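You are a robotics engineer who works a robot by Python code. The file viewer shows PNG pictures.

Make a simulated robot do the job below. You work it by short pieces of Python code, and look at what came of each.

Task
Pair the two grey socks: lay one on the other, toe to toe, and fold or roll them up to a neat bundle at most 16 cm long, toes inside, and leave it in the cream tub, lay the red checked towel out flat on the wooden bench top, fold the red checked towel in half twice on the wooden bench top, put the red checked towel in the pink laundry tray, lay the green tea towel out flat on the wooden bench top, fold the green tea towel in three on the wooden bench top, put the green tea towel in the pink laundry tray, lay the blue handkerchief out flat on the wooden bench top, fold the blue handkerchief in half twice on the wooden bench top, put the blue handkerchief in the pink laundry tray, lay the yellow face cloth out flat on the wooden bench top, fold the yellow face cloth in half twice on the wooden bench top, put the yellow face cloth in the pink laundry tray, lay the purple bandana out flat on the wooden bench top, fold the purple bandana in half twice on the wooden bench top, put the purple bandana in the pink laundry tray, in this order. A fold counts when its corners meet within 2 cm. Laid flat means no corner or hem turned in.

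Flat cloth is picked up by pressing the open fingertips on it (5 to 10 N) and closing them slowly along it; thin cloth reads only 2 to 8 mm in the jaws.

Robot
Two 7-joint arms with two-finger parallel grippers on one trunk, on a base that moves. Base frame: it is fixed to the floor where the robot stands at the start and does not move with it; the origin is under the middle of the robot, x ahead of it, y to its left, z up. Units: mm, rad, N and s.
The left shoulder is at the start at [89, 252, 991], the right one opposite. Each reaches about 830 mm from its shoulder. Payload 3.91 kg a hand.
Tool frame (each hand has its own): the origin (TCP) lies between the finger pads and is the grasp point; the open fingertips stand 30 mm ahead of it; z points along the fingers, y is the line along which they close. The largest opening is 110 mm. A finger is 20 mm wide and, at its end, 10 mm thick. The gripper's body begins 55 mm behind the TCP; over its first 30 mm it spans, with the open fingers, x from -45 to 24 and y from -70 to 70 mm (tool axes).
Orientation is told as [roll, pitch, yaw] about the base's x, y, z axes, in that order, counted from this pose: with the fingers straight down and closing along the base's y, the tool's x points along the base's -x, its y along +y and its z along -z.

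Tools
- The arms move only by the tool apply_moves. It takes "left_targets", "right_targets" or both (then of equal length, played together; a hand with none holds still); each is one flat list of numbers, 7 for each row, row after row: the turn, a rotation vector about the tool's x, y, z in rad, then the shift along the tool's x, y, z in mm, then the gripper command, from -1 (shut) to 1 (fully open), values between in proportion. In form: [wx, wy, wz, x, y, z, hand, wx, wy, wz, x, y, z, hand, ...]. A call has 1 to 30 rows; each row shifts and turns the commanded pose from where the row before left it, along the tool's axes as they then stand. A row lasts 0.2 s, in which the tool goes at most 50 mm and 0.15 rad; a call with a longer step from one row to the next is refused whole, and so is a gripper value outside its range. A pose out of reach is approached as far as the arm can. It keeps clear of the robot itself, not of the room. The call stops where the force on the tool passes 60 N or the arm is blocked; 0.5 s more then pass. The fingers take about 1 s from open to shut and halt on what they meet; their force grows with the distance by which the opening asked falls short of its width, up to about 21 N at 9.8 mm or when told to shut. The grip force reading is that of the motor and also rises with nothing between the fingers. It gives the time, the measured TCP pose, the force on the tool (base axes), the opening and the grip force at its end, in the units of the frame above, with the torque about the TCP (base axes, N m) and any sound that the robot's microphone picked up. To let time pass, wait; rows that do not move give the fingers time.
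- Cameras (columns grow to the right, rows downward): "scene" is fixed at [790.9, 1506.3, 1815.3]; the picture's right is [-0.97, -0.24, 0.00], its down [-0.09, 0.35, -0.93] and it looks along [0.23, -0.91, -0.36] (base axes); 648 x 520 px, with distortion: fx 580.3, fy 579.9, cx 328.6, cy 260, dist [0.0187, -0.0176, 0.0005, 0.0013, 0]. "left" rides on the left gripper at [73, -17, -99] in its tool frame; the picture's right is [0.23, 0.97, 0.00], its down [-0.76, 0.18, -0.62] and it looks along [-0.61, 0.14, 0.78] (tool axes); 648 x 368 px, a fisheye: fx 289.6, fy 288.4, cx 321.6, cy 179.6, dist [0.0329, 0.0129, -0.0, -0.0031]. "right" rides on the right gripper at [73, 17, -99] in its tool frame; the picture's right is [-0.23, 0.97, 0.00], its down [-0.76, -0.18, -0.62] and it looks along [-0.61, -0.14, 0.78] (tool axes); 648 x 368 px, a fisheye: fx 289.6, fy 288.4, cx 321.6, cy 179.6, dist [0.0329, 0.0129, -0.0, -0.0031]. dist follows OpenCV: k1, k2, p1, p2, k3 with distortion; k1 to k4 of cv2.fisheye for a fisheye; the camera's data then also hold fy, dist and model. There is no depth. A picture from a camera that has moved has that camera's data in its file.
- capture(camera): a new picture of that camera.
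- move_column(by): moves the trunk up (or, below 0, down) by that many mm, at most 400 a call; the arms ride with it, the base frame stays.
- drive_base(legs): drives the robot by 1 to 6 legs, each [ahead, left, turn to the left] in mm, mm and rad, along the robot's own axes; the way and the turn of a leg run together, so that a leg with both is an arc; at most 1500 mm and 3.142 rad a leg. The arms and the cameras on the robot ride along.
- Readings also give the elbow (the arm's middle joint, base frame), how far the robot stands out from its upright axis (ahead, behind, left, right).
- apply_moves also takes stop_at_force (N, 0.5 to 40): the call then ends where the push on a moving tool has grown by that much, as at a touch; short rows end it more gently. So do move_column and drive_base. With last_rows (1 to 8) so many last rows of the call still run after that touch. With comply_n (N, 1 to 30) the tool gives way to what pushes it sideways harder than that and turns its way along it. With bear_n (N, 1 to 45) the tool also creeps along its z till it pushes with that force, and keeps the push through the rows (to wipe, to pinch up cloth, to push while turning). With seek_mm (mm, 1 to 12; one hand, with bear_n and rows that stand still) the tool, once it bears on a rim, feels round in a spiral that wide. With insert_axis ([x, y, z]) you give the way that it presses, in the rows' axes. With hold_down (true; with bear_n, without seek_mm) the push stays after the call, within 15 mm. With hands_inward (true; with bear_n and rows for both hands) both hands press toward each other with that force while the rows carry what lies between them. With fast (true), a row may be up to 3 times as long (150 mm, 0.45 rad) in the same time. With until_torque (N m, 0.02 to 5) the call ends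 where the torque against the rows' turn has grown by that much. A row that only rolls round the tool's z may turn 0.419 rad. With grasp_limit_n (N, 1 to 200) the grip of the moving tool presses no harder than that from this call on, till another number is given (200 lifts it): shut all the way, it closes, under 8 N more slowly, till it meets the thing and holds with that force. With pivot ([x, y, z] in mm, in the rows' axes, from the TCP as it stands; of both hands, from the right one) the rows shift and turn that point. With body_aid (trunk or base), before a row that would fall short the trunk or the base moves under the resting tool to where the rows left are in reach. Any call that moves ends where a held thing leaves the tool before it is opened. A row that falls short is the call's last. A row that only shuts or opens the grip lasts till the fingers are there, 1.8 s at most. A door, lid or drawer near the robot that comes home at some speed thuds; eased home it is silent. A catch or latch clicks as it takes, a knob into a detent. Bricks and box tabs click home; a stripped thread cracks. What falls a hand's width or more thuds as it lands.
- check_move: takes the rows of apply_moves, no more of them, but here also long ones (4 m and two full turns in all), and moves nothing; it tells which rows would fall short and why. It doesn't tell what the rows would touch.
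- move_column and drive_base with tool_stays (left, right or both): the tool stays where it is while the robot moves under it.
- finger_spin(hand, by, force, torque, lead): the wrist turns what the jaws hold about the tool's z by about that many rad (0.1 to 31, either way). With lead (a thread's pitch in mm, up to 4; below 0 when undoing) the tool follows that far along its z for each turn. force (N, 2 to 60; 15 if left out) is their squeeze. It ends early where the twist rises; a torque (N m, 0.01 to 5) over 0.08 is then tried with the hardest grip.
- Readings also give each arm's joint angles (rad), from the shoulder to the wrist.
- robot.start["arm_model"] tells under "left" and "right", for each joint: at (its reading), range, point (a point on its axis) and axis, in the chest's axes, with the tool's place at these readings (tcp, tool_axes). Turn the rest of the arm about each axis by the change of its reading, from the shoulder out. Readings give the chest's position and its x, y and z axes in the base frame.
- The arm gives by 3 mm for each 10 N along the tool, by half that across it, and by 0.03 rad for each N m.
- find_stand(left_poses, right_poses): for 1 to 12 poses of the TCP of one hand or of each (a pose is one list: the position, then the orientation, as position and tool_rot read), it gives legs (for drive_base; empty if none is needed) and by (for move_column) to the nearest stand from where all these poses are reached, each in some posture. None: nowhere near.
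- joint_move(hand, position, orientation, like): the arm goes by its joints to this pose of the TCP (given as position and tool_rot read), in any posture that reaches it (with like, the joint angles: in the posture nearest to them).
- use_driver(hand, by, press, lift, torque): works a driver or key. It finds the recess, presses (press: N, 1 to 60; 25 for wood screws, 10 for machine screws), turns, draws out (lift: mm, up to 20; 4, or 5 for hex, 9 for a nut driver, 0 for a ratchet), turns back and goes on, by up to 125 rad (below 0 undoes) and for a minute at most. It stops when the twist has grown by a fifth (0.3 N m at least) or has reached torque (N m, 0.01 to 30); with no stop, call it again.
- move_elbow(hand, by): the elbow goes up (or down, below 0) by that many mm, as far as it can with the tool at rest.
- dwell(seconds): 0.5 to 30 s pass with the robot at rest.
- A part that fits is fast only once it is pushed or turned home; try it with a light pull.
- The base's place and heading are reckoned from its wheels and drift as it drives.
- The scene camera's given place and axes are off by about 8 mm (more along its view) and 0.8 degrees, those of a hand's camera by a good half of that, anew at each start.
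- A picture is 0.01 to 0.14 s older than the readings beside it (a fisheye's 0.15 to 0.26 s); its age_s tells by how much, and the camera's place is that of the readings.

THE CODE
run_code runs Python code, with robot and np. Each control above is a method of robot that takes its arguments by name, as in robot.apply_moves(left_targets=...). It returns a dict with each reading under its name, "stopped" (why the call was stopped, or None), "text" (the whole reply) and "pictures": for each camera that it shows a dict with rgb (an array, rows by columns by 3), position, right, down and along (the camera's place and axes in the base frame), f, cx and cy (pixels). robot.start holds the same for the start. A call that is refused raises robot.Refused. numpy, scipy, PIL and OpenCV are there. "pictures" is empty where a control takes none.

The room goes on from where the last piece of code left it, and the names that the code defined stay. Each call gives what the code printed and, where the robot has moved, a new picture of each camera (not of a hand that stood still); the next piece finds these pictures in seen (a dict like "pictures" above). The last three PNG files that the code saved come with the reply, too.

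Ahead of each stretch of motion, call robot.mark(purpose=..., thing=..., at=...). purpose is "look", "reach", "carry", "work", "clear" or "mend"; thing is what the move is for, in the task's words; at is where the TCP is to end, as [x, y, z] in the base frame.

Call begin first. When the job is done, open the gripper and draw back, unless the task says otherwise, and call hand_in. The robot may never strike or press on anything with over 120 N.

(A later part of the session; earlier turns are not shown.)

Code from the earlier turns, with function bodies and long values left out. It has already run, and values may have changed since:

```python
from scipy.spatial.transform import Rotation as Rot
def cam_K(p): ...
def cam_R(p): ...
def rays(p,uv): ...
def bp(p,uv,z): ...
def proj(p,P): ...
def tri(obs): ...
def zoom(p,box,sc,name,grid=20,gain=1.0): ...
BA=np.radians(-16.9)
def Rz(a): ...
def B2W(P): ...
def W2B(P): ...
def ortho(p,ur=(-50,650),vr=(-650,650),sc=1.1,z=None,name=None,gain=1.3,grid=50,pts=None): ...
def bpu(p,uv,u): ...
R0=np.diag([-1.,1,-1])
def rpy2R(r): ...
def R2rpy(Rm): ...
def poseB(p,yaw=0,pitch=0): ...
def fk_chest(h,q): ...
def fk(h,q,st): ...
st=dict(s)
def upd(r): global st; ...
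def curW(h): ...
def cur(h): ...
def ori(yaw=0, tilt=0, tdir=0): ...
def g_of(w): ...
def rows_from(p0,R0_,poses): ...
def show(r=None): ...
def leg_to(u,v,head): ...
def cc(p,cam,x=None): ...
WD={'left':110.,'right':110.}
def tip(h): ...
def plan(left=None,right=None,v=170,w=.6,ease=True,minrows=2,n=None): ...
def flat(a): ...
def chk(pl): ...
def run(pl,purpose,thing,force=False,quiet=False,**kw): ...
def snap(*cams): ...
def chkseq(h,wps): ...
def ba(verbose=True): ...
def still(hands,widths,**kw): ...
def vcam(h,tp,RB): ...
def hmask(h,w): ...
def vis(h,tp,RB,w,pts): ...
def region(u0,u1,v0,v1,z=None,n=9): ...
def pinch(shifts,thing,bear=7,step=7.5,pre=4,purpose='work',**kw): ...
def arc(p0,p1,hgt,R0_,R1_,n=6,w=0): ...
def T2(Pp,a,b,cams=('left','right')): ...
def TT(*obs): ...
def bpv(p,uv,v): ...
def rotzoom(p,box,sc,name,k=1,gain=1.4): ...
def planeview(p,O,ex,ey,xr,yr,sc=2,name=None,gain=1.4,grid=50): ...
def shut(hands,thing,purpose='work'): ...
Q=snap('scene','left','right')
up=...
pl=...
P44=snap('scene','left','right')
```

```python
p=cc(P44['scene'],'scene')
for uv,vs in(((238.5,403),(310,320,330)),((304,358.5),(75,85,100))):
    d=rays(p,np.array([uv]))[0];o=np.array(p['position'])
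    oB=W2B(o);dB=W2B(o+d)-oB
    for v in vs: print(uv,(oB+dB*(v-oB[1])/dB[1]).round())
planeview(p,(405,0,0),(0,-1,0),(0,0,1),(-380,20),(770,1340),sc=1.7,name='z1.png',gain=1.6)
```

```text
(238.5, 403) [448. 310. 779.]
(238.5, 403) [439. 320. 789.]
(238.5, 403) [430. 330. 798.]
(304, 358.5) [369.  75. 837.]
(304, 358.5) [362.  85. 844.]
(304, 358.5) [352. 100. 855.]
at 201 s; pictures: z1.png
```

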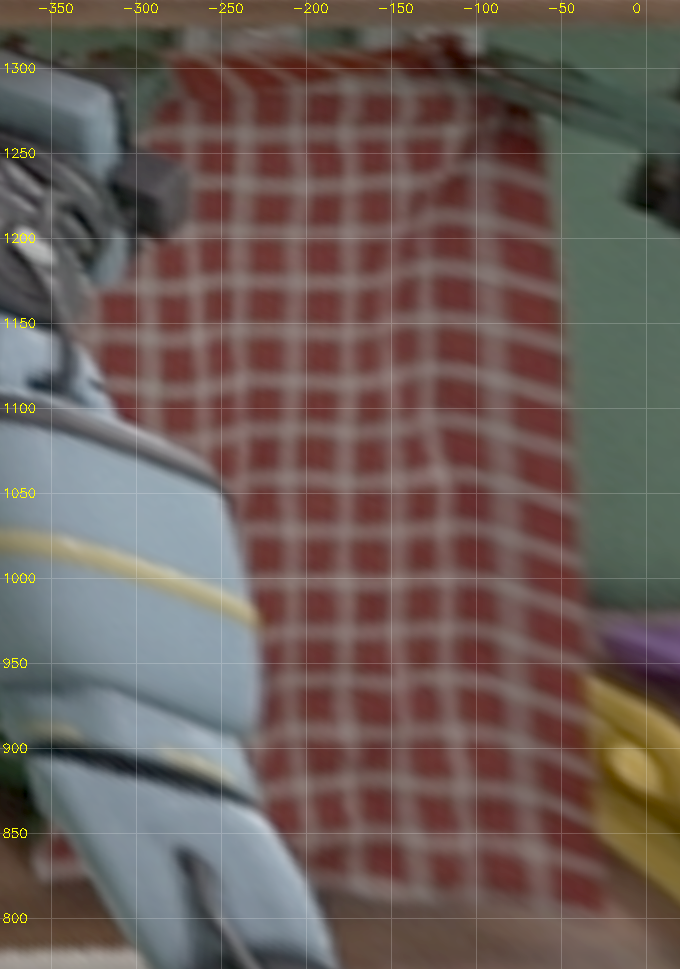

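```python
wp={}
for h,s,v in(('left',1,276),('right',-1,77)):
    wp[h]=[((400,v+3,1294),ori(s*200,102,-s*68)),((335,v,1250),ori(s*200,88,-s*68)),((218,v,1150),ori(s*196,68,-s*75)),((116,v,1050),ori(s*190,48,-s*90)),((22,v,945),ori(s*184,40,-s*130)),((-35,v,880),ori(s*180,42,-s*155)),((-64,v,842),ori(s*180,45,-s*165))]
pl=plan(**wp,v=150,w=.55);print(pl['N'])
run(pl,'work','red checked towel')
P45=snap('scene','left','right')
ortho(cc(P45['scene'],'scene'),ur=(-100,650),vr=(-200,600),sc=1.2,name='z1.png',gain=1.5);
```

```text
25
rows 25
t 208.6 stopped: None
left: tcp[-40.8 282.8 862. ] tip[-61.1 277.2 840.6] z[-0.68 -0.19 -0.71] y[ 0.08 -0.98  0.18] w=1.9 gf=17.1 F=[-0.3, -1.1, 0.4] q=[ 2.16  0.82 -1.52  2.4  -0.82  1.41  1.53] el=[ 56. 624. 986.]
right: tcp[-43.9  78.3 862.9] tip[-64.2  84.  841.6] z[-0.68  0.19 -0.71] y[-0.08 -0.98 -0.19] w=2.0 gf=16.0 F=[0.1, 0.4, 1.0] q=[ 2.33  0.6  -1.69  2.33 -0.77  1.2   1.54] el=[ 102. -267. 1027.]
at 209 s; pictures: scene, right, left, z1.png
```

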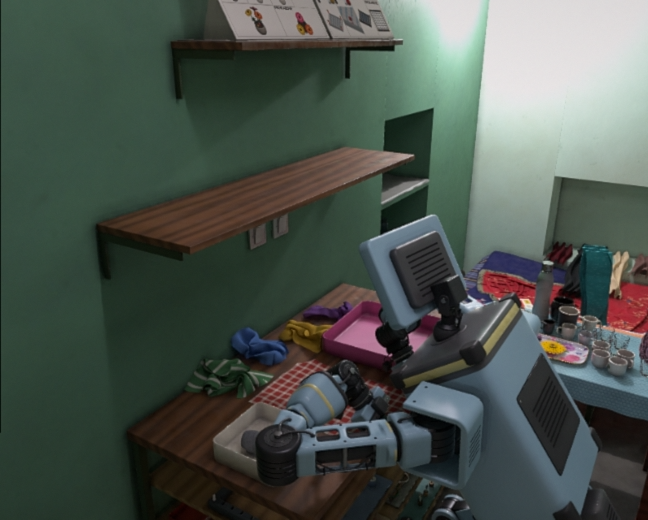

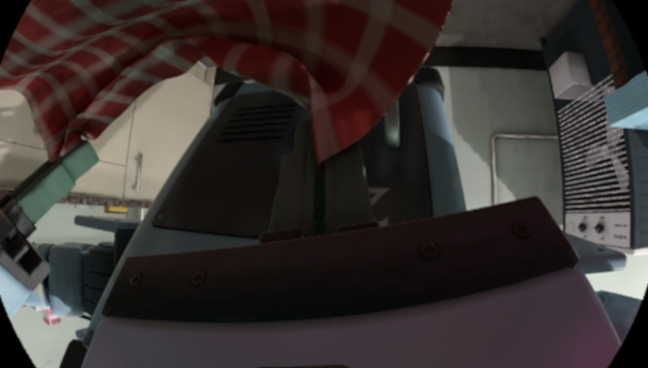

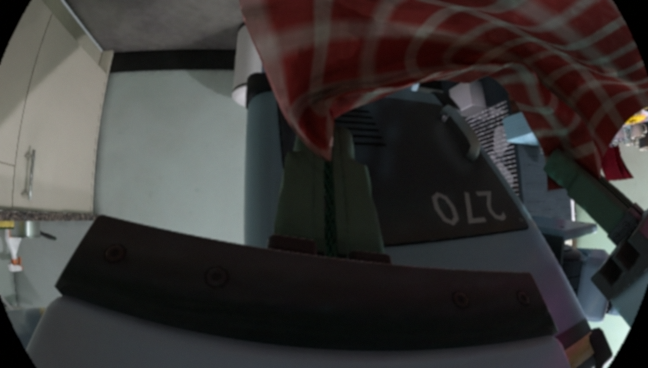

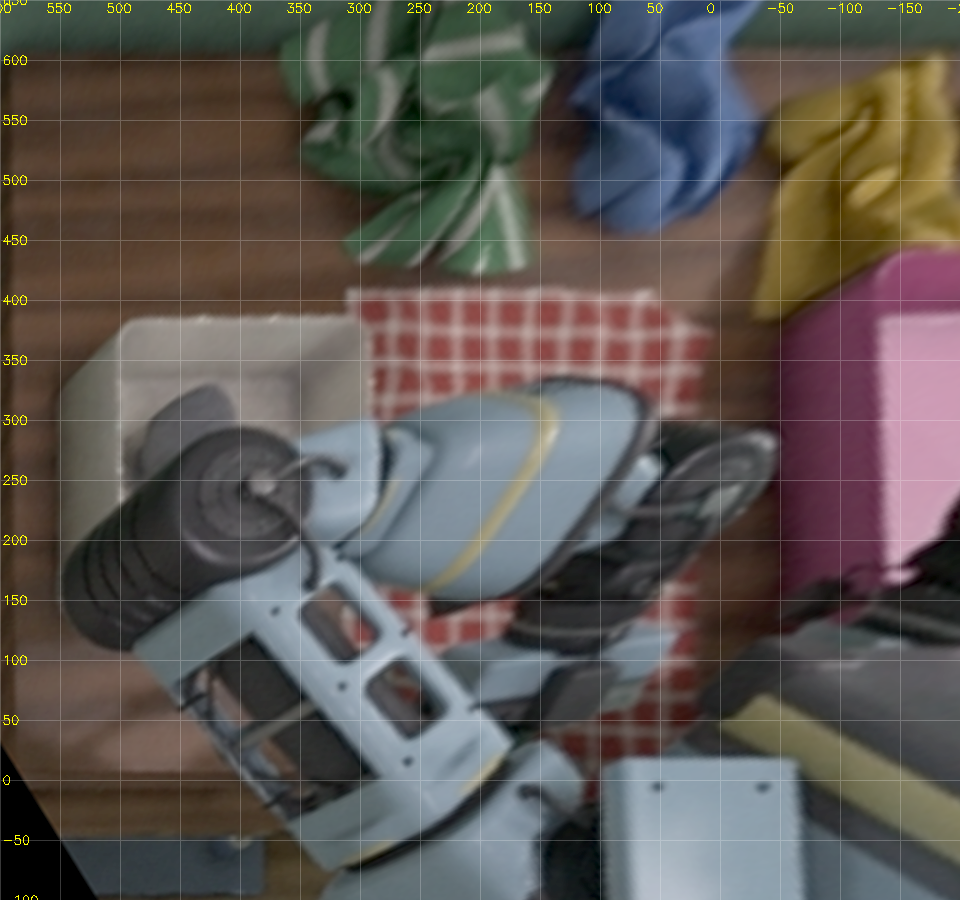

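```python
zoom(P45['scene'],(270,335,350,395),12,'z1.png',gain=1.5,grid=10)
zoom(P44['scene'],(260,325,340,385),12,'z2.png',gain=1.5,grid=10)
```

```text
at 209 s; pictures: z1.png, z2.png
```

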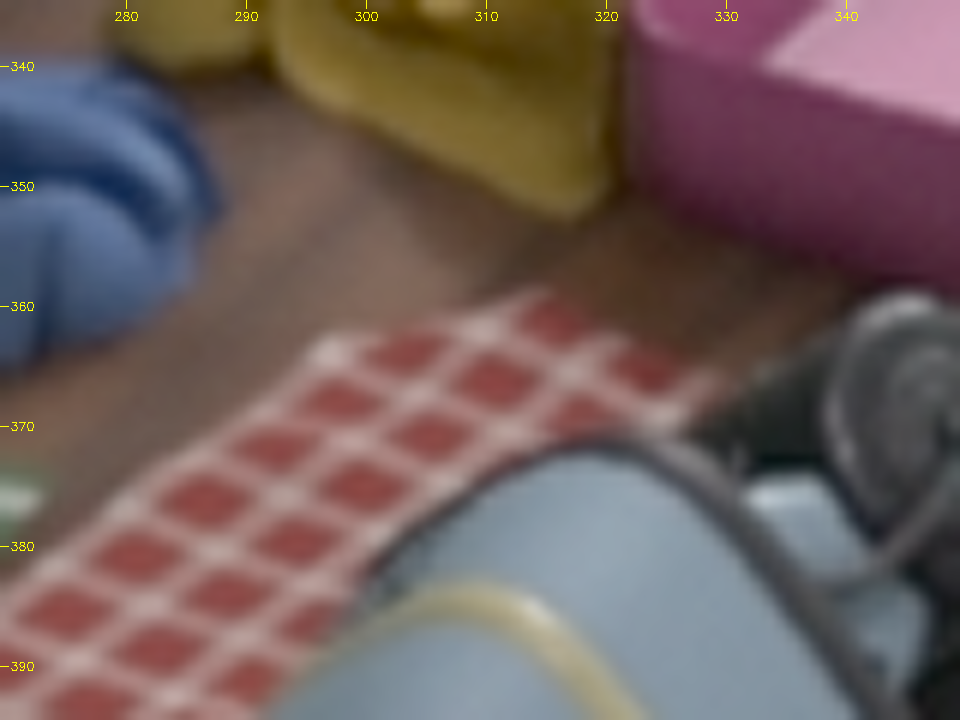

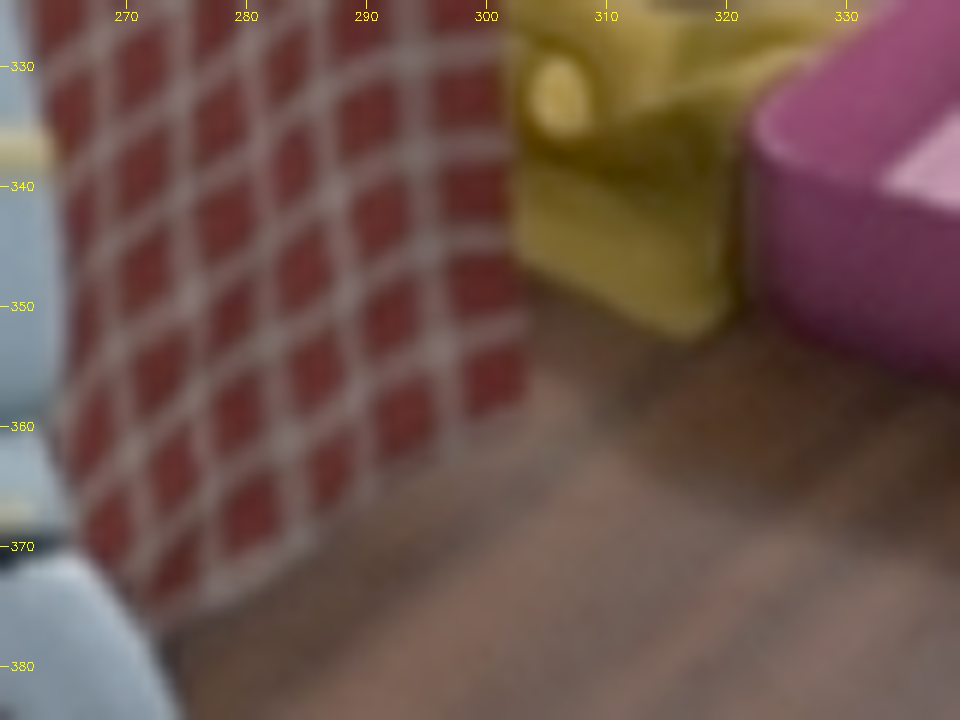

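```python
robot.mark(purpose='clear',thing='red checked towel',at=flat(curW('left')[0]))
still(['left','right'],[35,70,70])
pl=plan(left=[((-20,290,895),ori(175,38,-160),70),((130,300,985),ori(135,5,-120),80),((330,260,975),ori(95,12,0),90),((440,235,925),ori(90,20,0),90)],
        right=[((-20,65,895),ori(-175,38,160),70),((110,30,985),ori(-115,5,120),60),((230,15,965),ori(-50,5,0),50),((300,15,915),ori(0,8,0),50)],v=220,w=.72)
print(pl['N']);run(pl,'reach','green tea towel')
P46=snap('scene','left','right')
ortho(cc(P46['right'],'right'),ur=(200,620),vr=(-150,350),sc=2,name='z1.png',gain=1.4);
ortho(cc(P46['left'],'left'),ur=(250,620),vr=(50,600),sc=1.8,name='z2.png',gain=1.4);
```

```text
t 209.9 stopped: None
left: tcp[-40.7 282.7 861.9] tip[-61.1 277.3 840.5] z[-0.68 -0.18 -0.71] y[ 0.07 -0.98  0.18] w=70.2 gf=0.0 F=[0.1, 0.0, -0.5] q=[ 2.16  0.82 -1.52  2.4  -0.82  1.42  1.52] el=[ 59. 628. 986.]
right: tcp[-44.2  78.2 862.5] tip[-64.5  84.  841.2] z[-0.68  0.19 -0.71] y[-0.08 -0.98 -0.19] w=70.1 gf=0.1 F=[-0.7, 1.0, 0.2] q=[ 2.33  0.6  -1.69  2.33 -0.77  1.19  1.54] el=[ 102. -267. 1027.]
26
rows 26
t 215.9 stopped: None
left: tcp[429.6 237.  949.8] tip[439.6 237.2 921.5] z[ 0.34  0.01 -0.94] y[-0.94 -0.   -0.34] w=90.0 gf=0.1 F=[-0.4, 0.0, -0.5] q=[ 2.42  0.18 -1.54  0.97 -1.68  1.51 -0.78] el=[ 137.  431. 1069.]
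right: tcp[296.7  14.3 943.7] tip[300.8  14.2 914. ] z[ 0.14 -0.   -0.99] y[-0.  1. -0.] w=50.6 gf=0.1 F=[0.1, 0.3, 0.4] q=[ 2.41  0.51 -1.45  1.58 -1.51  1.72 -2.06] el=[ 108. -239. 1062.]
at 216 s; pictures: scene, right, left, z1.png, z2.png
```

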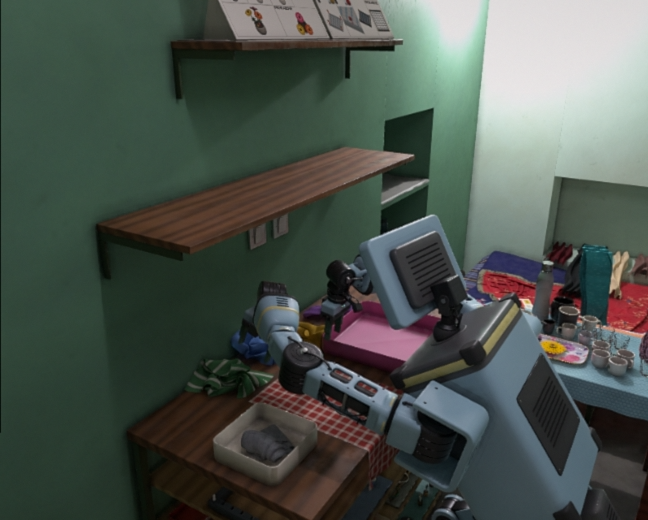

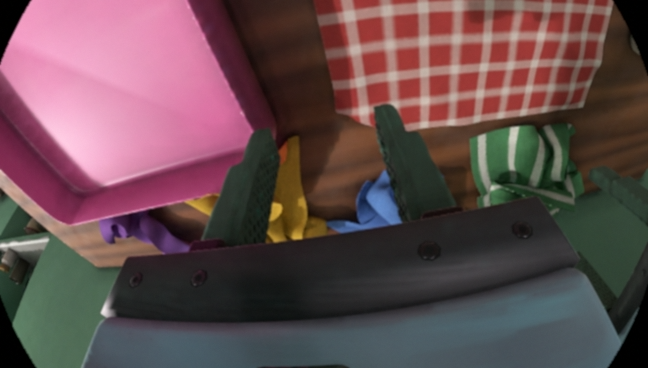

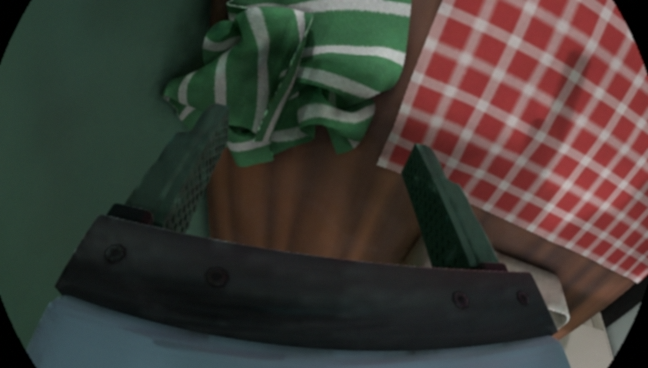

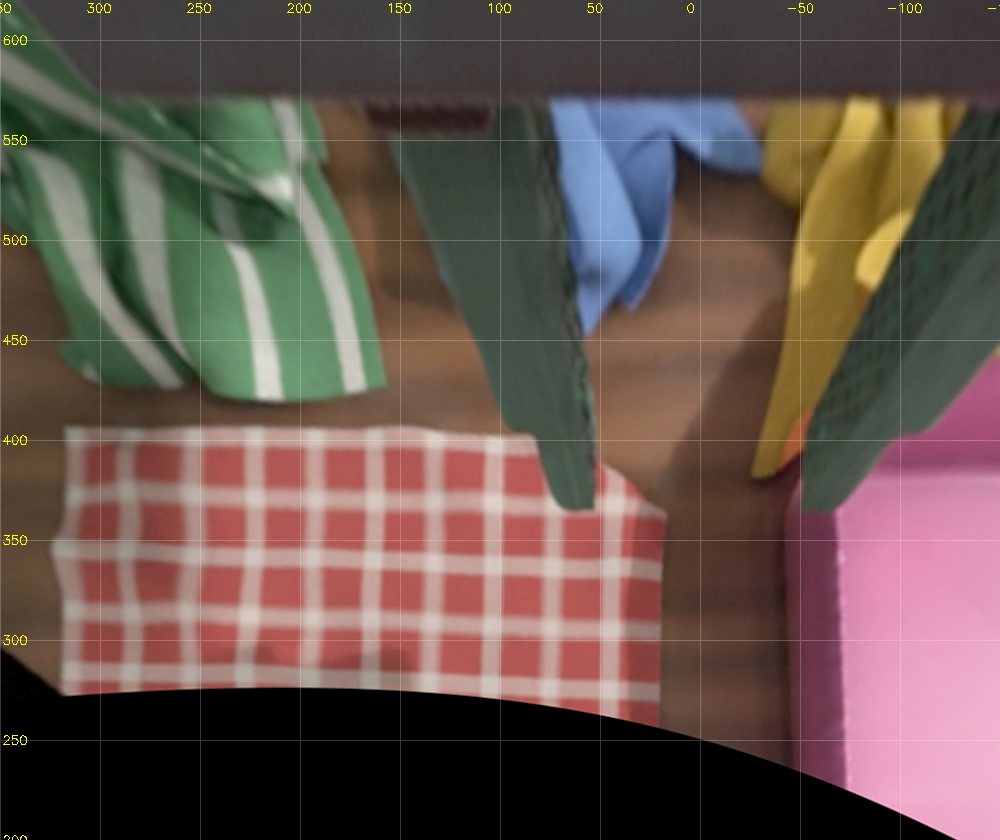

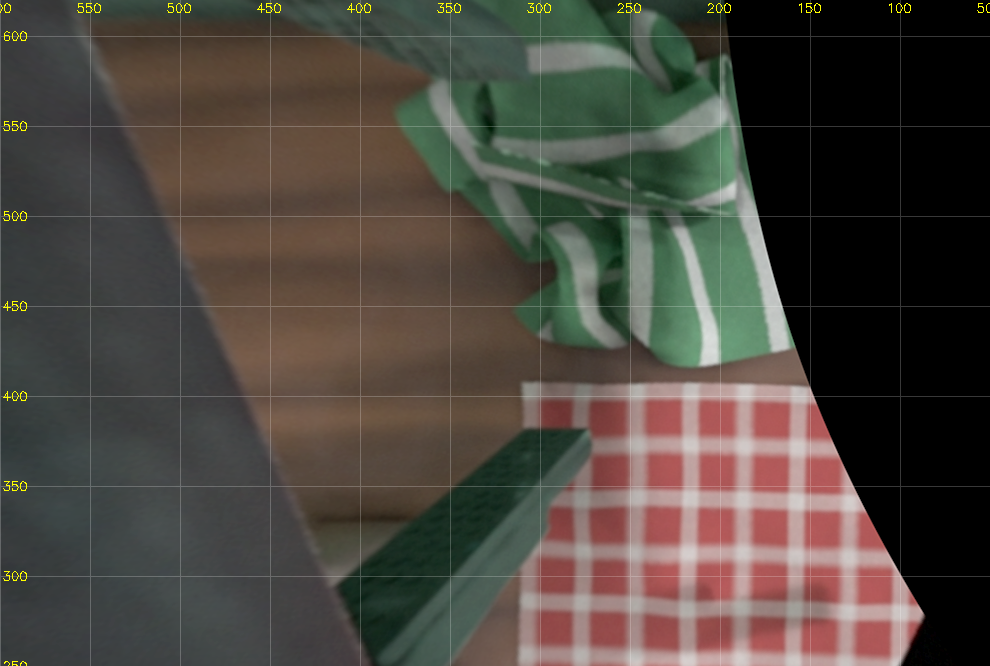

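```python
pl=plan(left=[((495,242,865),ori(90,20,0),90),((508,243,826),ori(90,20,0),90)],v=150)
run(pl,'reach','green tea towel',quiet=True)
def slide(shifts,thing,bear=4,v=120,pre=3,purpose='work'):
    n=max(2,int(np.ceil(max(np.linalg.norm(s) for s in shifts.values())/v/.2))+1);a={}
    e=np.minimum(1,np.minimum(np.arange(n)+.7,n-np.arange(n)-.3)/1.5);e=e/e.sum()
    for h,sv in shifts.items():
        d=cur(h)[1].T@np.array(sv,float);g=g_of(WD[h])
        a[h+'_targets']=flat([[0]*6+[g]]*pre+[[0,0,0,*(d*x),g] for x in e])
    h=next(iter(shifts));robot.mark(purpose=purpose,thing=thing,at=flat(B2W(cur(h)[0]+np.array(shifts[h]))))
    r=upd(robot.apply_moves(**a,bear_n=bear))
    extra=[l for l in r['text'].split('\n') if not any(l.startswith(x) for x in('time_s','left_','right_','trunk','robot x','stands','chest','left joints','right joints'))]
    if extra: print(extra)
    show();return r
show()
slide({'left':(-5,190,0)},'green tea towel',bear=4,v=130)
P47=snap('scene','left')
```

```text
t 217.7 stopped: None
left: tcp[498.  242.5 856.3] tip[508.3 242.5 828.1] z[ 0.34 -0.   -0.94] y[-0.94 -0.   -0.34] w=90.0 gf=0.1 F=[0.3, -0.7, 0.3] q=[ 2.26 -0.16 -1.55  0.19 -1.69  1.3  -1.2 ] el=[ 133.  320. 1014.]
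right: tcp[296.7  14.3 943.4] tip[300.8  14.3 913.7] z[ 0.14  0.   -0.99] y[-0.  1. -0.] w=50.6 gf=0.0 F=[0.9, 0.0, 0.3] q=[ 2.4   0.51 -1.45  1.58 -1.51  1.72 -2.06] el=[ 106. -239. 1062.]
['left hand out of reach, approached as far as the arm can: row 5 (row 5: joint 4 at its end (1 is at the shoulder); short by 16.0 mm and 0.0 rad)']
t 219.3 stopped: None
left: tcp[500.  261.7 852. ] tip[510.3 261.6 823.8] z[ 0.34 -0.   -0.94] y[-0.94 -0.01 -0.34] w=90.0 gf=0.0 F=[0.4, -0.3, 1.7] q=[ 2.26 -0.2  -1.52  0.06 -1.7   1.3  -1.31] el=[ 131.  309. 1011.]
right: tcp[296.4  13.7 943.5] tip[300.6  13.7 913.8] z[ 0.14  0.   -0.99] y[-0.  1. -0.] w=50.6 gf=0.0 F=[0.8, -0.4, 0.3] q=[ 2.44  0.51 -1.48  1.58 -1.48  1.71 -2.07] el=[ 103. -238. 1066.]
at 219 s; pictures: scene, left
```

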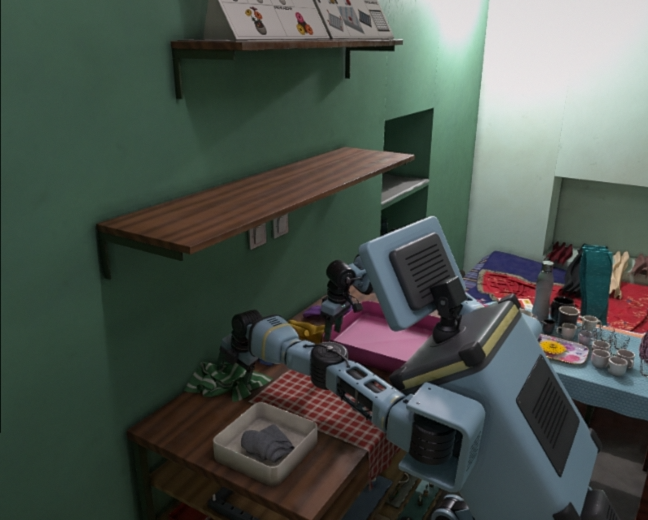

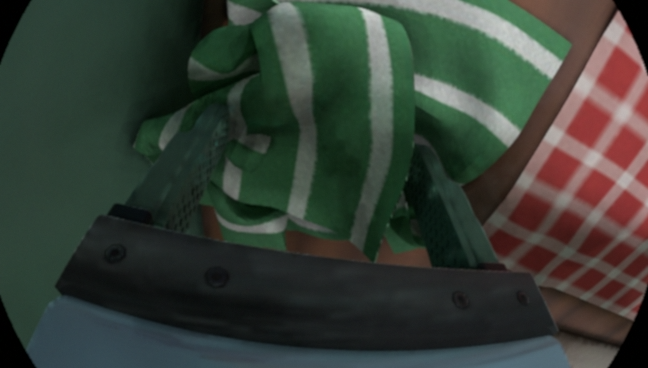

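```python
pl=plan(left=[((506,290,823),ori(90,23,0),90),((503,435,823),ori(90,23,0),90)],v=130)
run(pl,'work','green tea towel')
P47=snap('scene','left')
```

```text
CHECK: left hand would fall short: row 1, 2, 3, 4, 5, 6, 7, 9 (row 1: joint 4 at its end (1 is at the shoulder); short by 7.0 mm and 0.017 rad; another posture of the arm reaches the last pose; with body_aid the robot looks for a place from which the rows are in reach)
Traceback (most recent call last):
  File "code100", line 2, in <module>
    run(pl,'work','green tea towel')
    ~~~^^^^^^^^^^^^^^^^^^^^^^^^^^^^^
  File "code15", line 45, in run
    if not force: raise RuntimeError('not in reach')
                  ^^^^^^^^^^^^^^^^^^^^^^^^^^^^^^^^^^
RuntimeError: not in reach
at 219 s; pictures: scene
```

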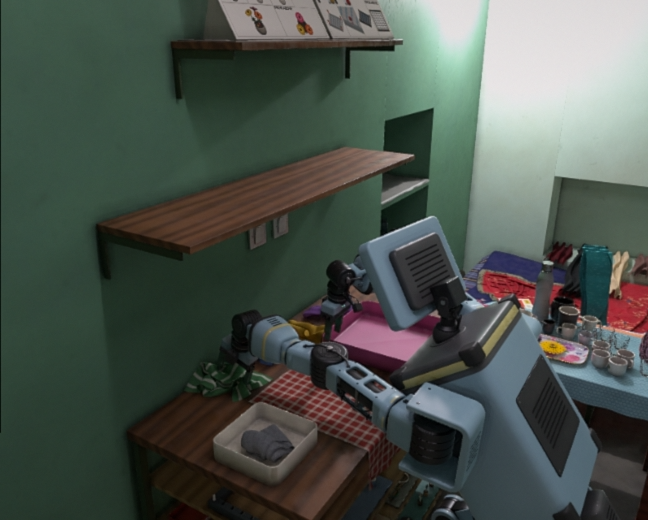

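```python
def fk(h,q,s=None):
    s=st if s is None else s
    m=robot.start['arm_model'][h];Rm=np.eye(3);t=np.zeros(3);pts=[]
    for i in range(7):
        a=np.array(m['axis'][i],float);a/=np.linalg.norm(a);p=np.array(m['point'][i],float)
        pts.append(Rm@p+t)
        Ri=Rot.from_rotvec(a*(q[i]-m['at'][i])).as_matrix();t=Rm@(p-Ri@p)+t;Rm=Rm@Ri
    C=np.array(s['chest axes']).T;c=np.array(s['chest position'])
    pts.append(Rm@np.array(m['tcp'])+t)
    return W2B(np.array(pts)@C.T+c),Rz(BA).T@C@Rm@np.array(m['tool_axes']).T
q=np.array(st['left_joint angles']);P_,R_=fk('left',q);print(P_.round(),cur('left')[0].round(),R_.round(2),cur('left')[1].round(2))
for q4 in(.035,.1,.2,.3,.4,.5,.7,1,2.5):
    qq=q.copy();qq[3]=q4;P_,_=fk('left',qq);print(q4,np.linalg.norm(P_[5]-P_[1]).round(1))
for wp in([((495,300,825),ori(90,25,0),90),((495,435,825),ori(90,25,0),90)],[((500,275,828),ori(90,30,0),90),((500,435,828),ori(90,30,0),90)],[((485,270,823),ori(90,20,0),90),((485,435,823),ori(90,20,0),90)],[((511,300,823),ori(90,19,0),90),((515,435,823),ori(90,19,0),90)]):
    print(chk(plan(left=wp,v=130))[:200])
```

```text
[[-189.  331.  991.]
 [-189.  401.  991.]
 [ -91.  382.  997.]
 [ 131.  308. 1012.]
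 [ 234.  313. 1017.]
 [ 436.  262. 1029.]
 [ 455.  262.  978.]
 [ 501.  261.  851.]] [500. 262. 852.] [[ 0.   -0.94  0.34]
 [-1.   -0.01 -0.  ]
 [ 0.   -0.34 -0.94]] [[ 0.01 -0.94  0.34]
 [-1.   -0.01 -0.  ]
 [ 0.   -0.34 -0.94]]
0.035 641.0
0.1 642.2
0.2 642.8
0.3 641.8
0.4 639.2
0.5 635.0
0.7 621.9
1 590.6
2.5 259.9
left hand would fall short: row 1, 2, 3, 4, 6, 7, 9 (row 1: joint 4 at its end (1 is at the shoulder); short by 8.0 mm and 0.017 rad; another posture of the arm reaches the last pose; with body_aid th
left hand would fall short: row 1, 2, 3, 5, 6, 7, 8, 10 (row 1: joint 4 at its end (1 is at the shoulder); short by 5.0 mm and 0.035 rad; another posture of the arm reaches the last pose; with body_ai
left hand would fall short: row 1, 2, 4, 6, 7, 8 (row 1: joint 4 at its end (1 is at the shoulder); short by 10.0 mm and 0.0 rad; another posture of the arm reaches the last pose; with body_aid the ro
left hand would fall short: row 2, 4, 7 (row 2: joint 4 at its end (1 is at the shoulder); short by 10.0 mm and 0.0 rad; another posture of the arm reaches the last pose; with body_aid the robot looks
at 219 s; pictures: scene
```

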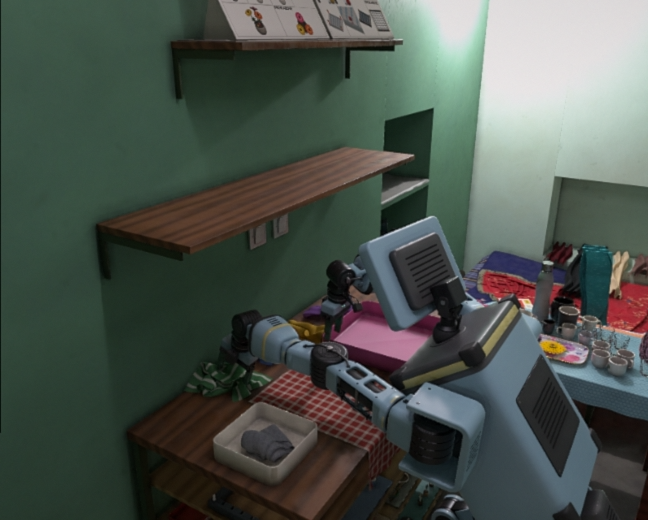

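```python
R20=ori(90,20,0)
cands={'a':[((495,295,823),R20),((490,335,823),R20),((490,375,823),R20),((490,415,823),R20),((490,435,823),R20)],
'b':[((480,280,823),R20),((480,320,823),R20),((485,360,823),R20),((490,400,823),R20),((490,435,823),R20)],
'c':[((505,305,825),ori(90,24,0)),((503,345,825),ori(90,24,0)),((503,385,825),ori(90,24,0)),((503,435,825),ori(90,24,0))],
'd':[((510,300,824),R20),((510,340,824),R20),((510,380,824),R20),((510,420,824),R20),((510,435,824),R20)]}
for k,c in cands.items(): print(k,chkseq('left',c)[:220])
```

```text
a left hand would fall short: row 1, 2, 3, 4 (row 1: joint 4 at its end (1 is at the shoulder); short by 38.0 mm and 0.0 rad; another posture of the arm reaches the last pose; with body_aid the robot looks for a place from
b left hand would fall short: row 1, 2 (row 1: joint 4 at its end (1 is at the shoulder); short by 37.0 mm and 0.0 rad; another posture of the arm reaches the last pose; with body_aid the robot looks for a place from which
c left hand would fall short: row 1, 2, 3, 4 (row 1: joint 4 at its end (1 is at the shoulder); short by 45.0 mm and 0.07 rad; another posture of the arm reaches the last pose; with body_aid the robot looks for a place fro
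d left hand would fall short: row 1, 2, 3, 4 (row 1: joint 4 at its end (1 is at the shoulder); short by 38.0 mm and 0.0 rad; another posture of the arm reaches the last pose; with body_aid the robot looks for a place from
at 219 s; pictures: scene
```

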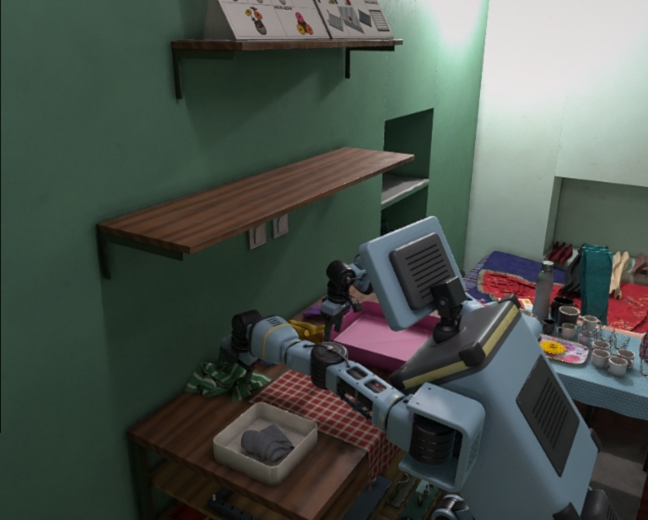

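```python
from scipy.optimize import least_squares
def ik(h,tp,RB,q0,wq=None):
    rg=np.array(robot.start['arm_model'][h]['range']);tc=np.array(tp,float)-30*RB[:,2]
    def f(q):
        P_,R_=fk(h,q);return np.r_[P_[-1]-tc,300*Rot.from_matrix(RB.T@R_).as_rotvec(),(1 if wq is None else np.array(wq))*(q-q0)]
    r=least_squares(f,np.clip(q0,rg[:,0]+1e-3,rg[:,1]-1e-3),bounds=(rg[:,0],rg[:,1]));return r.x,np.abs(r.fun[:6]).max()
def wpose(tp,RB):
    Rm=Rz(BA)@RB;return flat(B2W(tp)-30*Rm[:,2]),flat(Rot.from_matrix(Rm@R0.T).as_euler('xyz'))
print(wpose(tip('left'),cur('left')[1]),[ (k,st[k]) for k in st if k.startswith('left') and('pos' in k or 'rot' in k)])
q=np.array(st['left_joint angles']);q0=q.copy();q0[3]=.6
tp=(506,290,826);RB=ori(90,21,0)
q1,e=ik('left',tp,RB,q0);print(q1.round(2),e)
for a in np.linspace(0,1,6):
    P_,R_=fk('left',q+(q1-q)*a);print((P_[-1]+30*R_[:,2]).round())
```

```text
([1453.5, 92.00000000000004, 852.0], [-0.34799999999999986, 0.0040000000000000036, 1.2819999999999998]) [('left_position', [1453.5, 92.0, 852.0]), ('left_tool_rot', [-0.348, 0.004, 1.282])]
[ 2.26  0.12 -1.55  0.63 -1.74  1.32 -1.05] 0.004542862641642387
[511. 261. 822.]
[514. 266. 824.]
[515. 271. 826.]
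[515. 277. 826.]
[511. 283. 827.]
[506. 290. 826.]
at 219 s; pictures: none, as the robot has not moved
```

```python
pos,rot=wpose(tp,RB)
robot.mark(purpose='work',thing='green tea towel',at=pos)
r=upd(robot.joint_move(hand='left',position=pos,orientation=rot,like=flat(q1)));show()
pl=plan(left=[((503,315,822),ori(90,21,0),90),((500,440,822),ori(90,21,0),90)],v=130)
run(pl,'work','green tea towel')
P47=snap('scene','left')
```

```text
t 221.1 stopped: None
left: tcp[496.4 288.4 854.8] tip[507.1 288.5 826.8] z[ 0.36  0.   -0.93] y[-0.93  0.   -0.36] w=90.1 gf=0.0 F=[-0.3, -0.9, 0.5] q=[ 2.26  0.11 -1.57  0.61 -1.72  1.31 -1.06] el=[ 144.  408. 1011.]
right: tcp[296.8  14.1 943.3] tip[300.9  14.1 913.6] z[ 0.14  0.   -0.99] y[-0.  1. -0.] w=50.6 gf=0.0 F=[0.3, -1.1, 0.4] q=[ 2.41  0.51 -1.45  1.58 -1.5   1.73 -2.06] el=[ 108. -238. 1062.]
rows 8
t 223.2 stopped: None
left: tcp[487.4 439.4 850.9] tip[498.2 439.1 822.9] z[ 0.36 -0.01 -0.93] y[-0.93 -0.   -0.36] w=89.9 gf=0.1 F=[0.0, -0.5, 5.1] q=[ 2.25  0.45 -1.54  0.8  -1.7   1.29 -1.21] el=[ 121.  521. 1009.]
right: tcp[296.3  13.9 943.5] tip[300.5  14.  913.8] z[ 0.14  0.   -0.99] y[-0.  1. -0.] w=50.6 gf=0.1 F=[0.3, 0.6, 0.8] q=[ 2.41  0.51 -1.45  1.58 -1.5   1.73 -2.06] el=[ 108. -238. 1062.]
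at 223 s; pictures: scene, left
```

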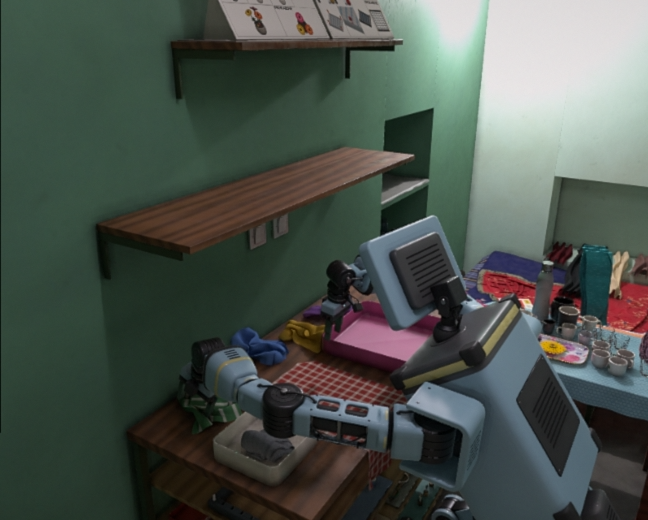

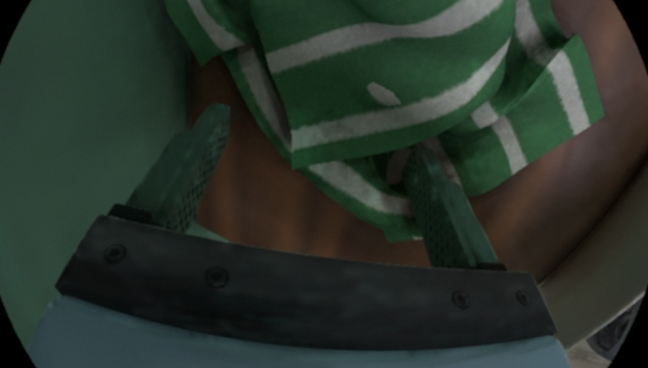

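```python
ortho(cc(P47['scene'],'scene'),ur=(300,650),vr=(-100,620),sc=1.4,name='z1.png',gain=1.6);
ortho(cc(P47['left'],'left'),ur=(320,640),vr=(250,620),sc=2.2,name='z2.png',gain=1.7);
zoom(P47['scene'],(150,310,330,450),6,'z3.png',gain=1.6)
```

```text
at 223 s; pictures: z1.png, z2.png, z3.png
```

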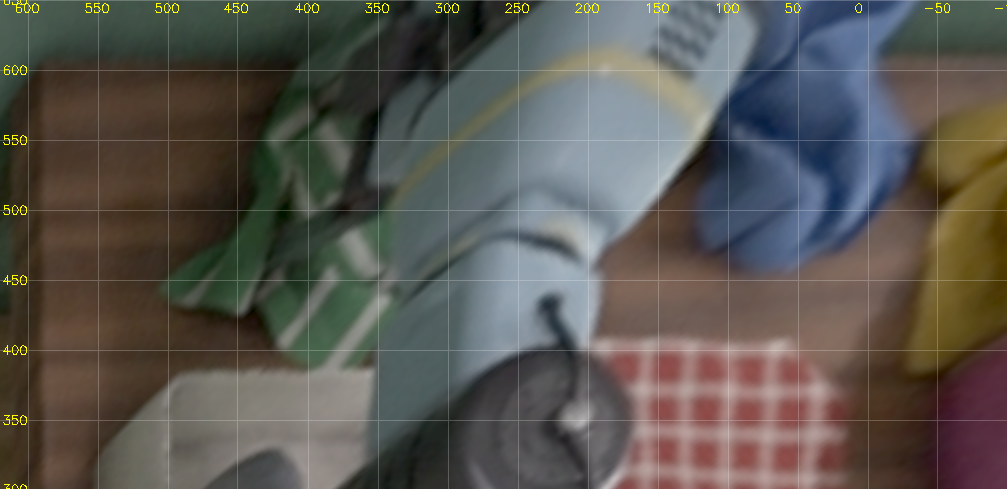

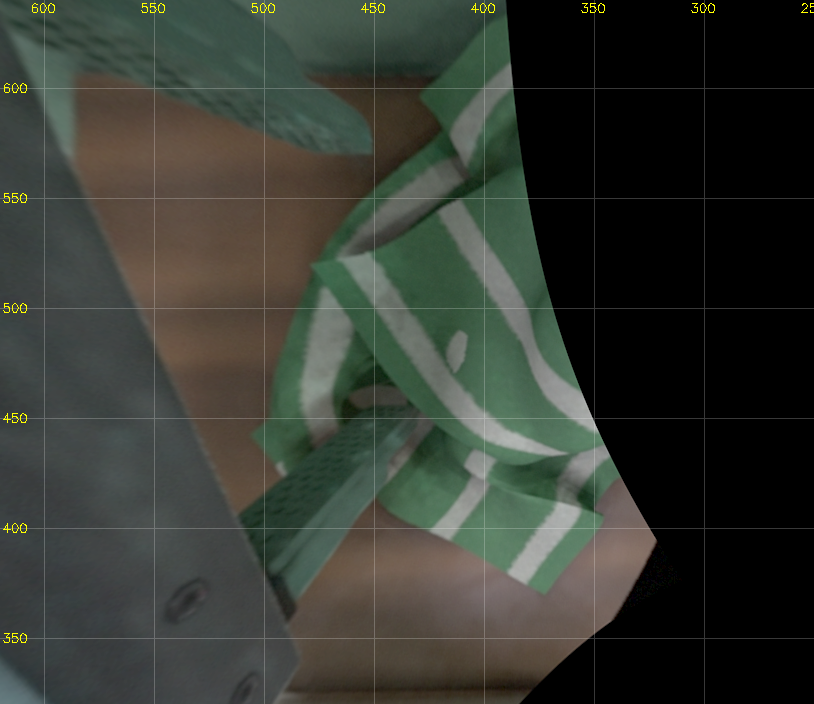

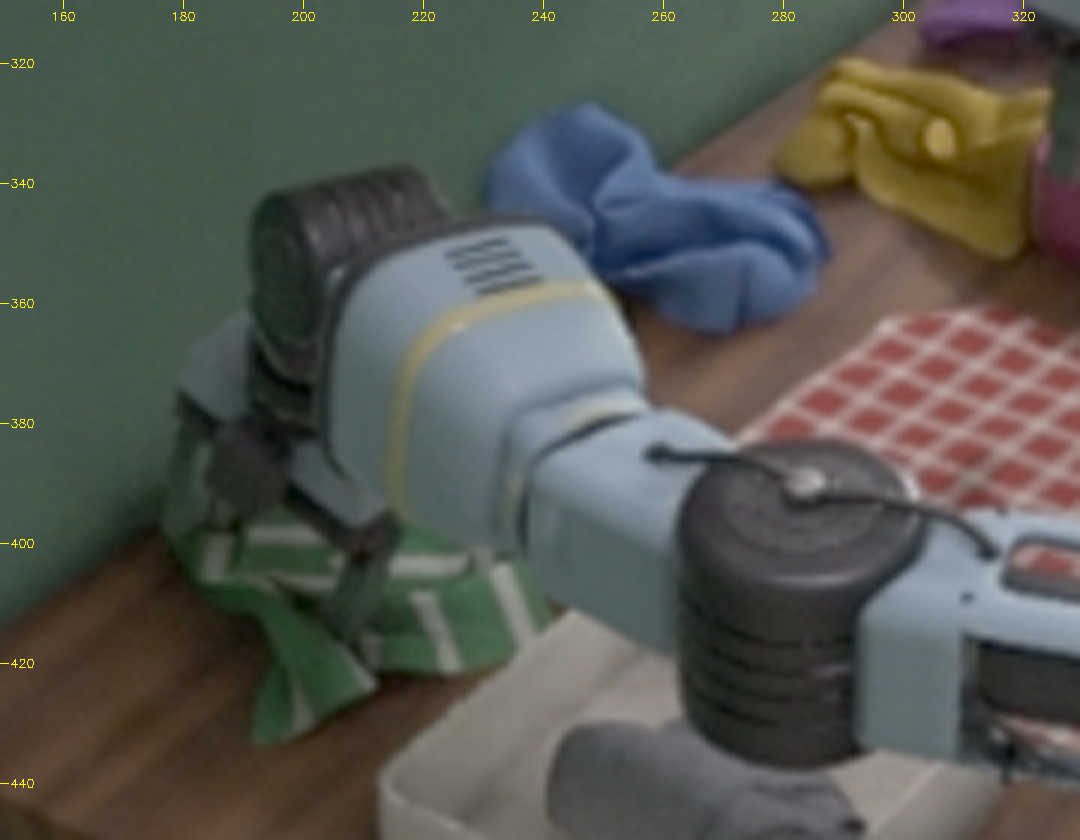

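```python
P48=snap('right')
ortho(cc(P48['right'],'right'),ur=(300,640),vr=(0,500),sc=2,name='z1.png',gain=1.5);
zoom(P48['right'],(440,60,648,260),4,'z2.png',gain=1.5)
```

```text
at 223 s; pictures: z1.png, z2.png
```

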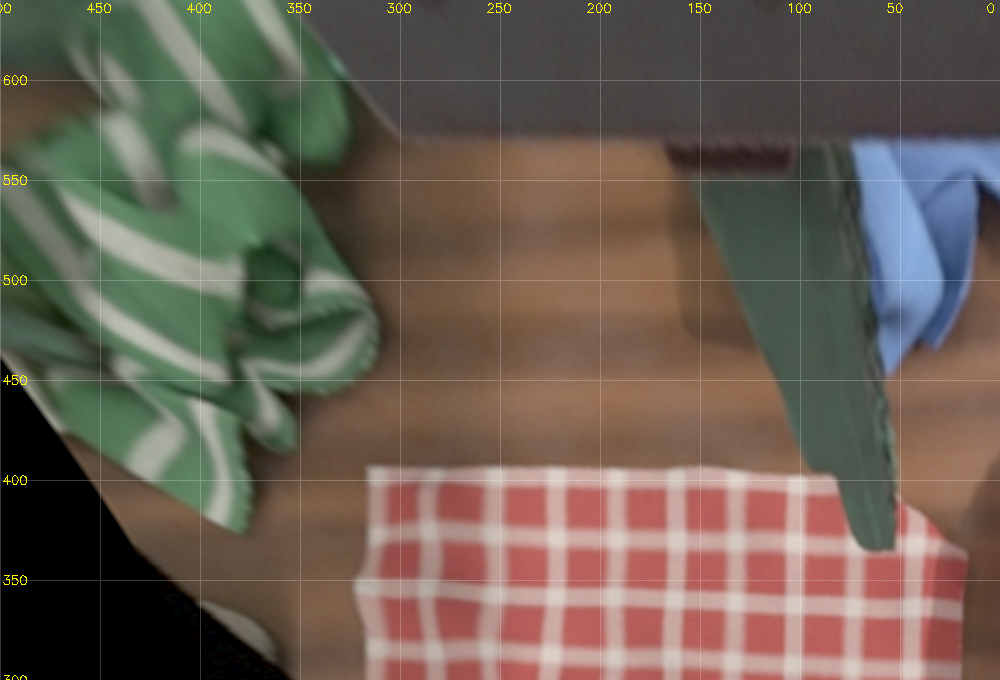

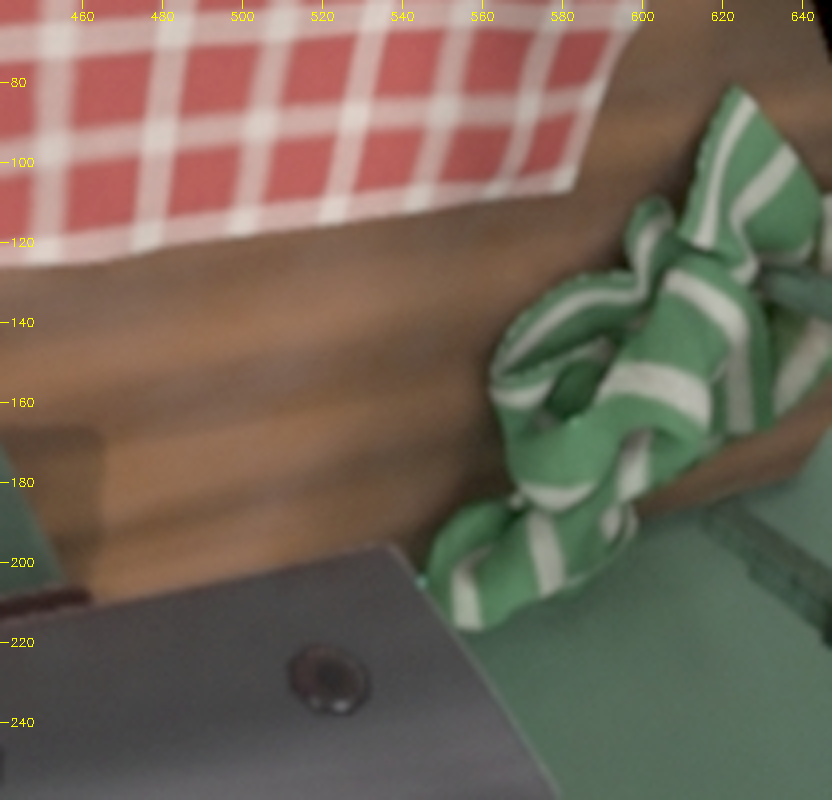

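```python
Rb=ori(22,34,20)
pl=plan(left=[((499,465,822),ori(90,21,0),90),((500,492,822),ori(90,21,0),90)],right=[((380,28,870),ori(12,22,15),60),((425,45,825),Rb,70)],v=130)
run(pl,'work','green tea towel',quiet=True)
pl=plan(left=[((490,494,850),ori(90,21,0),90),((465,480,925),ori(90,18,0),80),((410,330,925),ori(90,8,0),55)],
        right=[((446,54,807),Rb,70),((490,80,807),ori(22,36,20),70),((535,108,807),ori(20,40,20),70)],v=130)
run(pl,'work','blue handkerchief')
P48=snap('scene','left','right')
ortho(cc(P48['scene'],'scene'),ur=(300,650),vr=(-100,620),sc=1.4,name='z1.png',gain=1.6);
```

```text
STOPPED stopped in row 6 (right hand): the force on the tool passed its limit at 86 N (the readings are from after the stop); the commanded pose is now the measured one
['stops so far: 1, the hardest at 86 N', 'stopped in row 6 (right hand): the force on the tool passed its limit at 86 N (the readings are from after the stop); the commanded pose is now the measured one']
rows 12
t 226.9 stopped: stopped in row 6 (right hand): the force on the tool passed its limit at 86 N (the readings are from after the stop); the commanded pose is now the measured one
left: tcp[459.4 486.1 944.4] tip[469.1 486.4 916. ] z[ 0.32  0.01 -0.95] y[-0.95  0.   -0.32] w=76.4 gf=0.0 F=[-0.3, -0.2, -0.3] q=[ 2.4   0.54 -1.51  0.85 -1.66  1.49 -1.27] el=[ 105.  546. 1053.]
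right: tcp[465.7  70.3 830.8] tip[481.9  76.3 806.3] z[ 0.54  0.2  -0.82] y[-0.37  0.93 -0.02] w=60.6 gf=0.0 F=[-0.8, -0.6, 1.5] q=[ 2.17  0.32 -1.53  1.16 -1.92  1.05 -2.6 ] el=[ 139. -178.  982.]
at 227 s; hardest force stop 86 N; pictures: scene, right, left, z1.png
```

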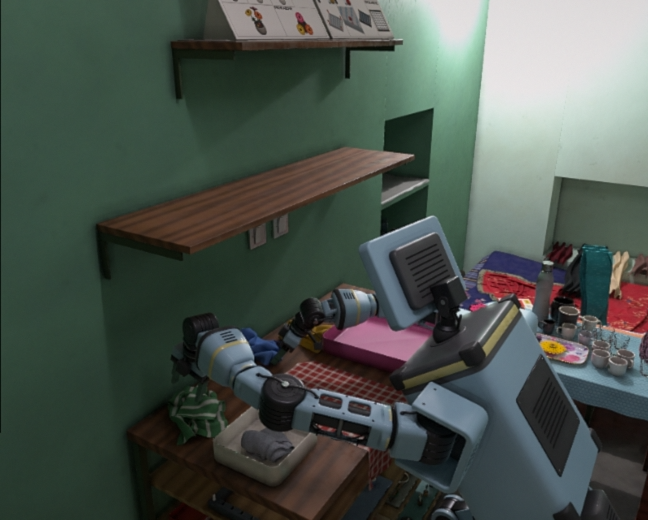

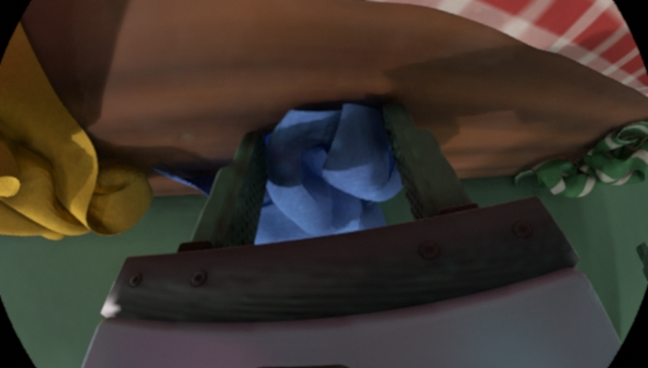

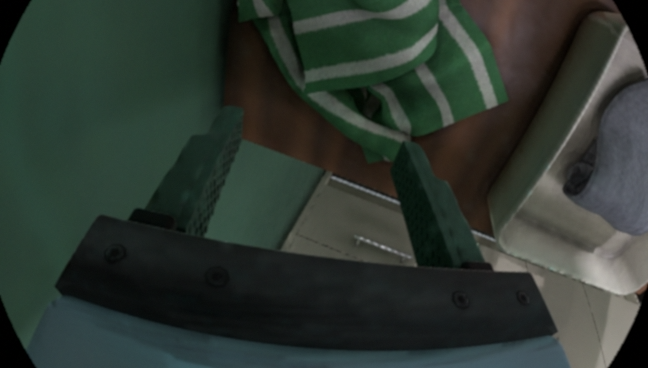

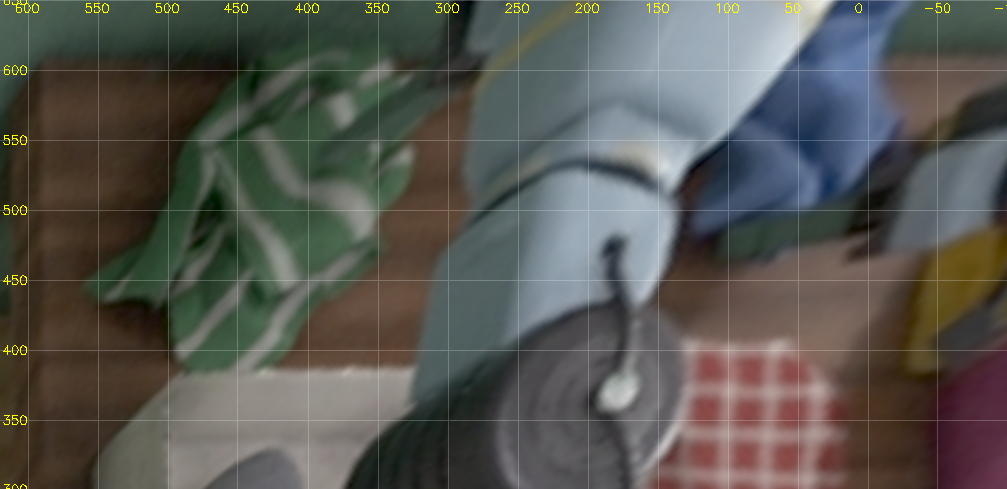

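```python
WD['right']=60.;WD['left']=76.
pl=plan(left=[((455,450,925),ori(90,16,0),70),((430,380,930),ori(90,12,0),60),((410,330,925),ori(90,8,0),55)],
        right=[((484,77,815),ori(22,35,20),28),((510,97,819),ori(22,38,20),20),((540,122,820),ori(20,41,20),20)],v=110)
run(pl,'carry','blue handkerchief')
P48=snap('scene','left','right')
ortho(cc(P48['scene'],'scene'),ur=(300,650),vr=(-100,620),sc=1.4,name='z1.png',gain=1.6);
```

```text
['stops so far: 1, the hardest at 86 N']
rows 10
t 229.5 stopped: None
left: tcp[405.6 328.5 954.7] tip[409.7 328.4 925. ] z[ 0.14 -0.   -0.99] y[-0.99 -0.   -0.14] w=55.6 gf=0.0 F=[0.3, 0.1, -0.8] q=[ 2.42  0.34 -1.48  0.98 -1.57  1.71 -0.93] el=[ 127.  486. 1065.]
right: tcp[523.2 114.1 843. ] tip[541.6 120.8 820.3] z[ 0.61  0.22 -0.76] y[-0.34  0.94 -0.  ] w=20.1 gf=0.4 F=[0.7, -0.1, -0.1] q=[ 2.16  0.07 -1.49  0.74 -1.91  0.92 -2.74] el=[144. -95. 982.]
at 230 s; pictures: scene, right, left, z1.png
```

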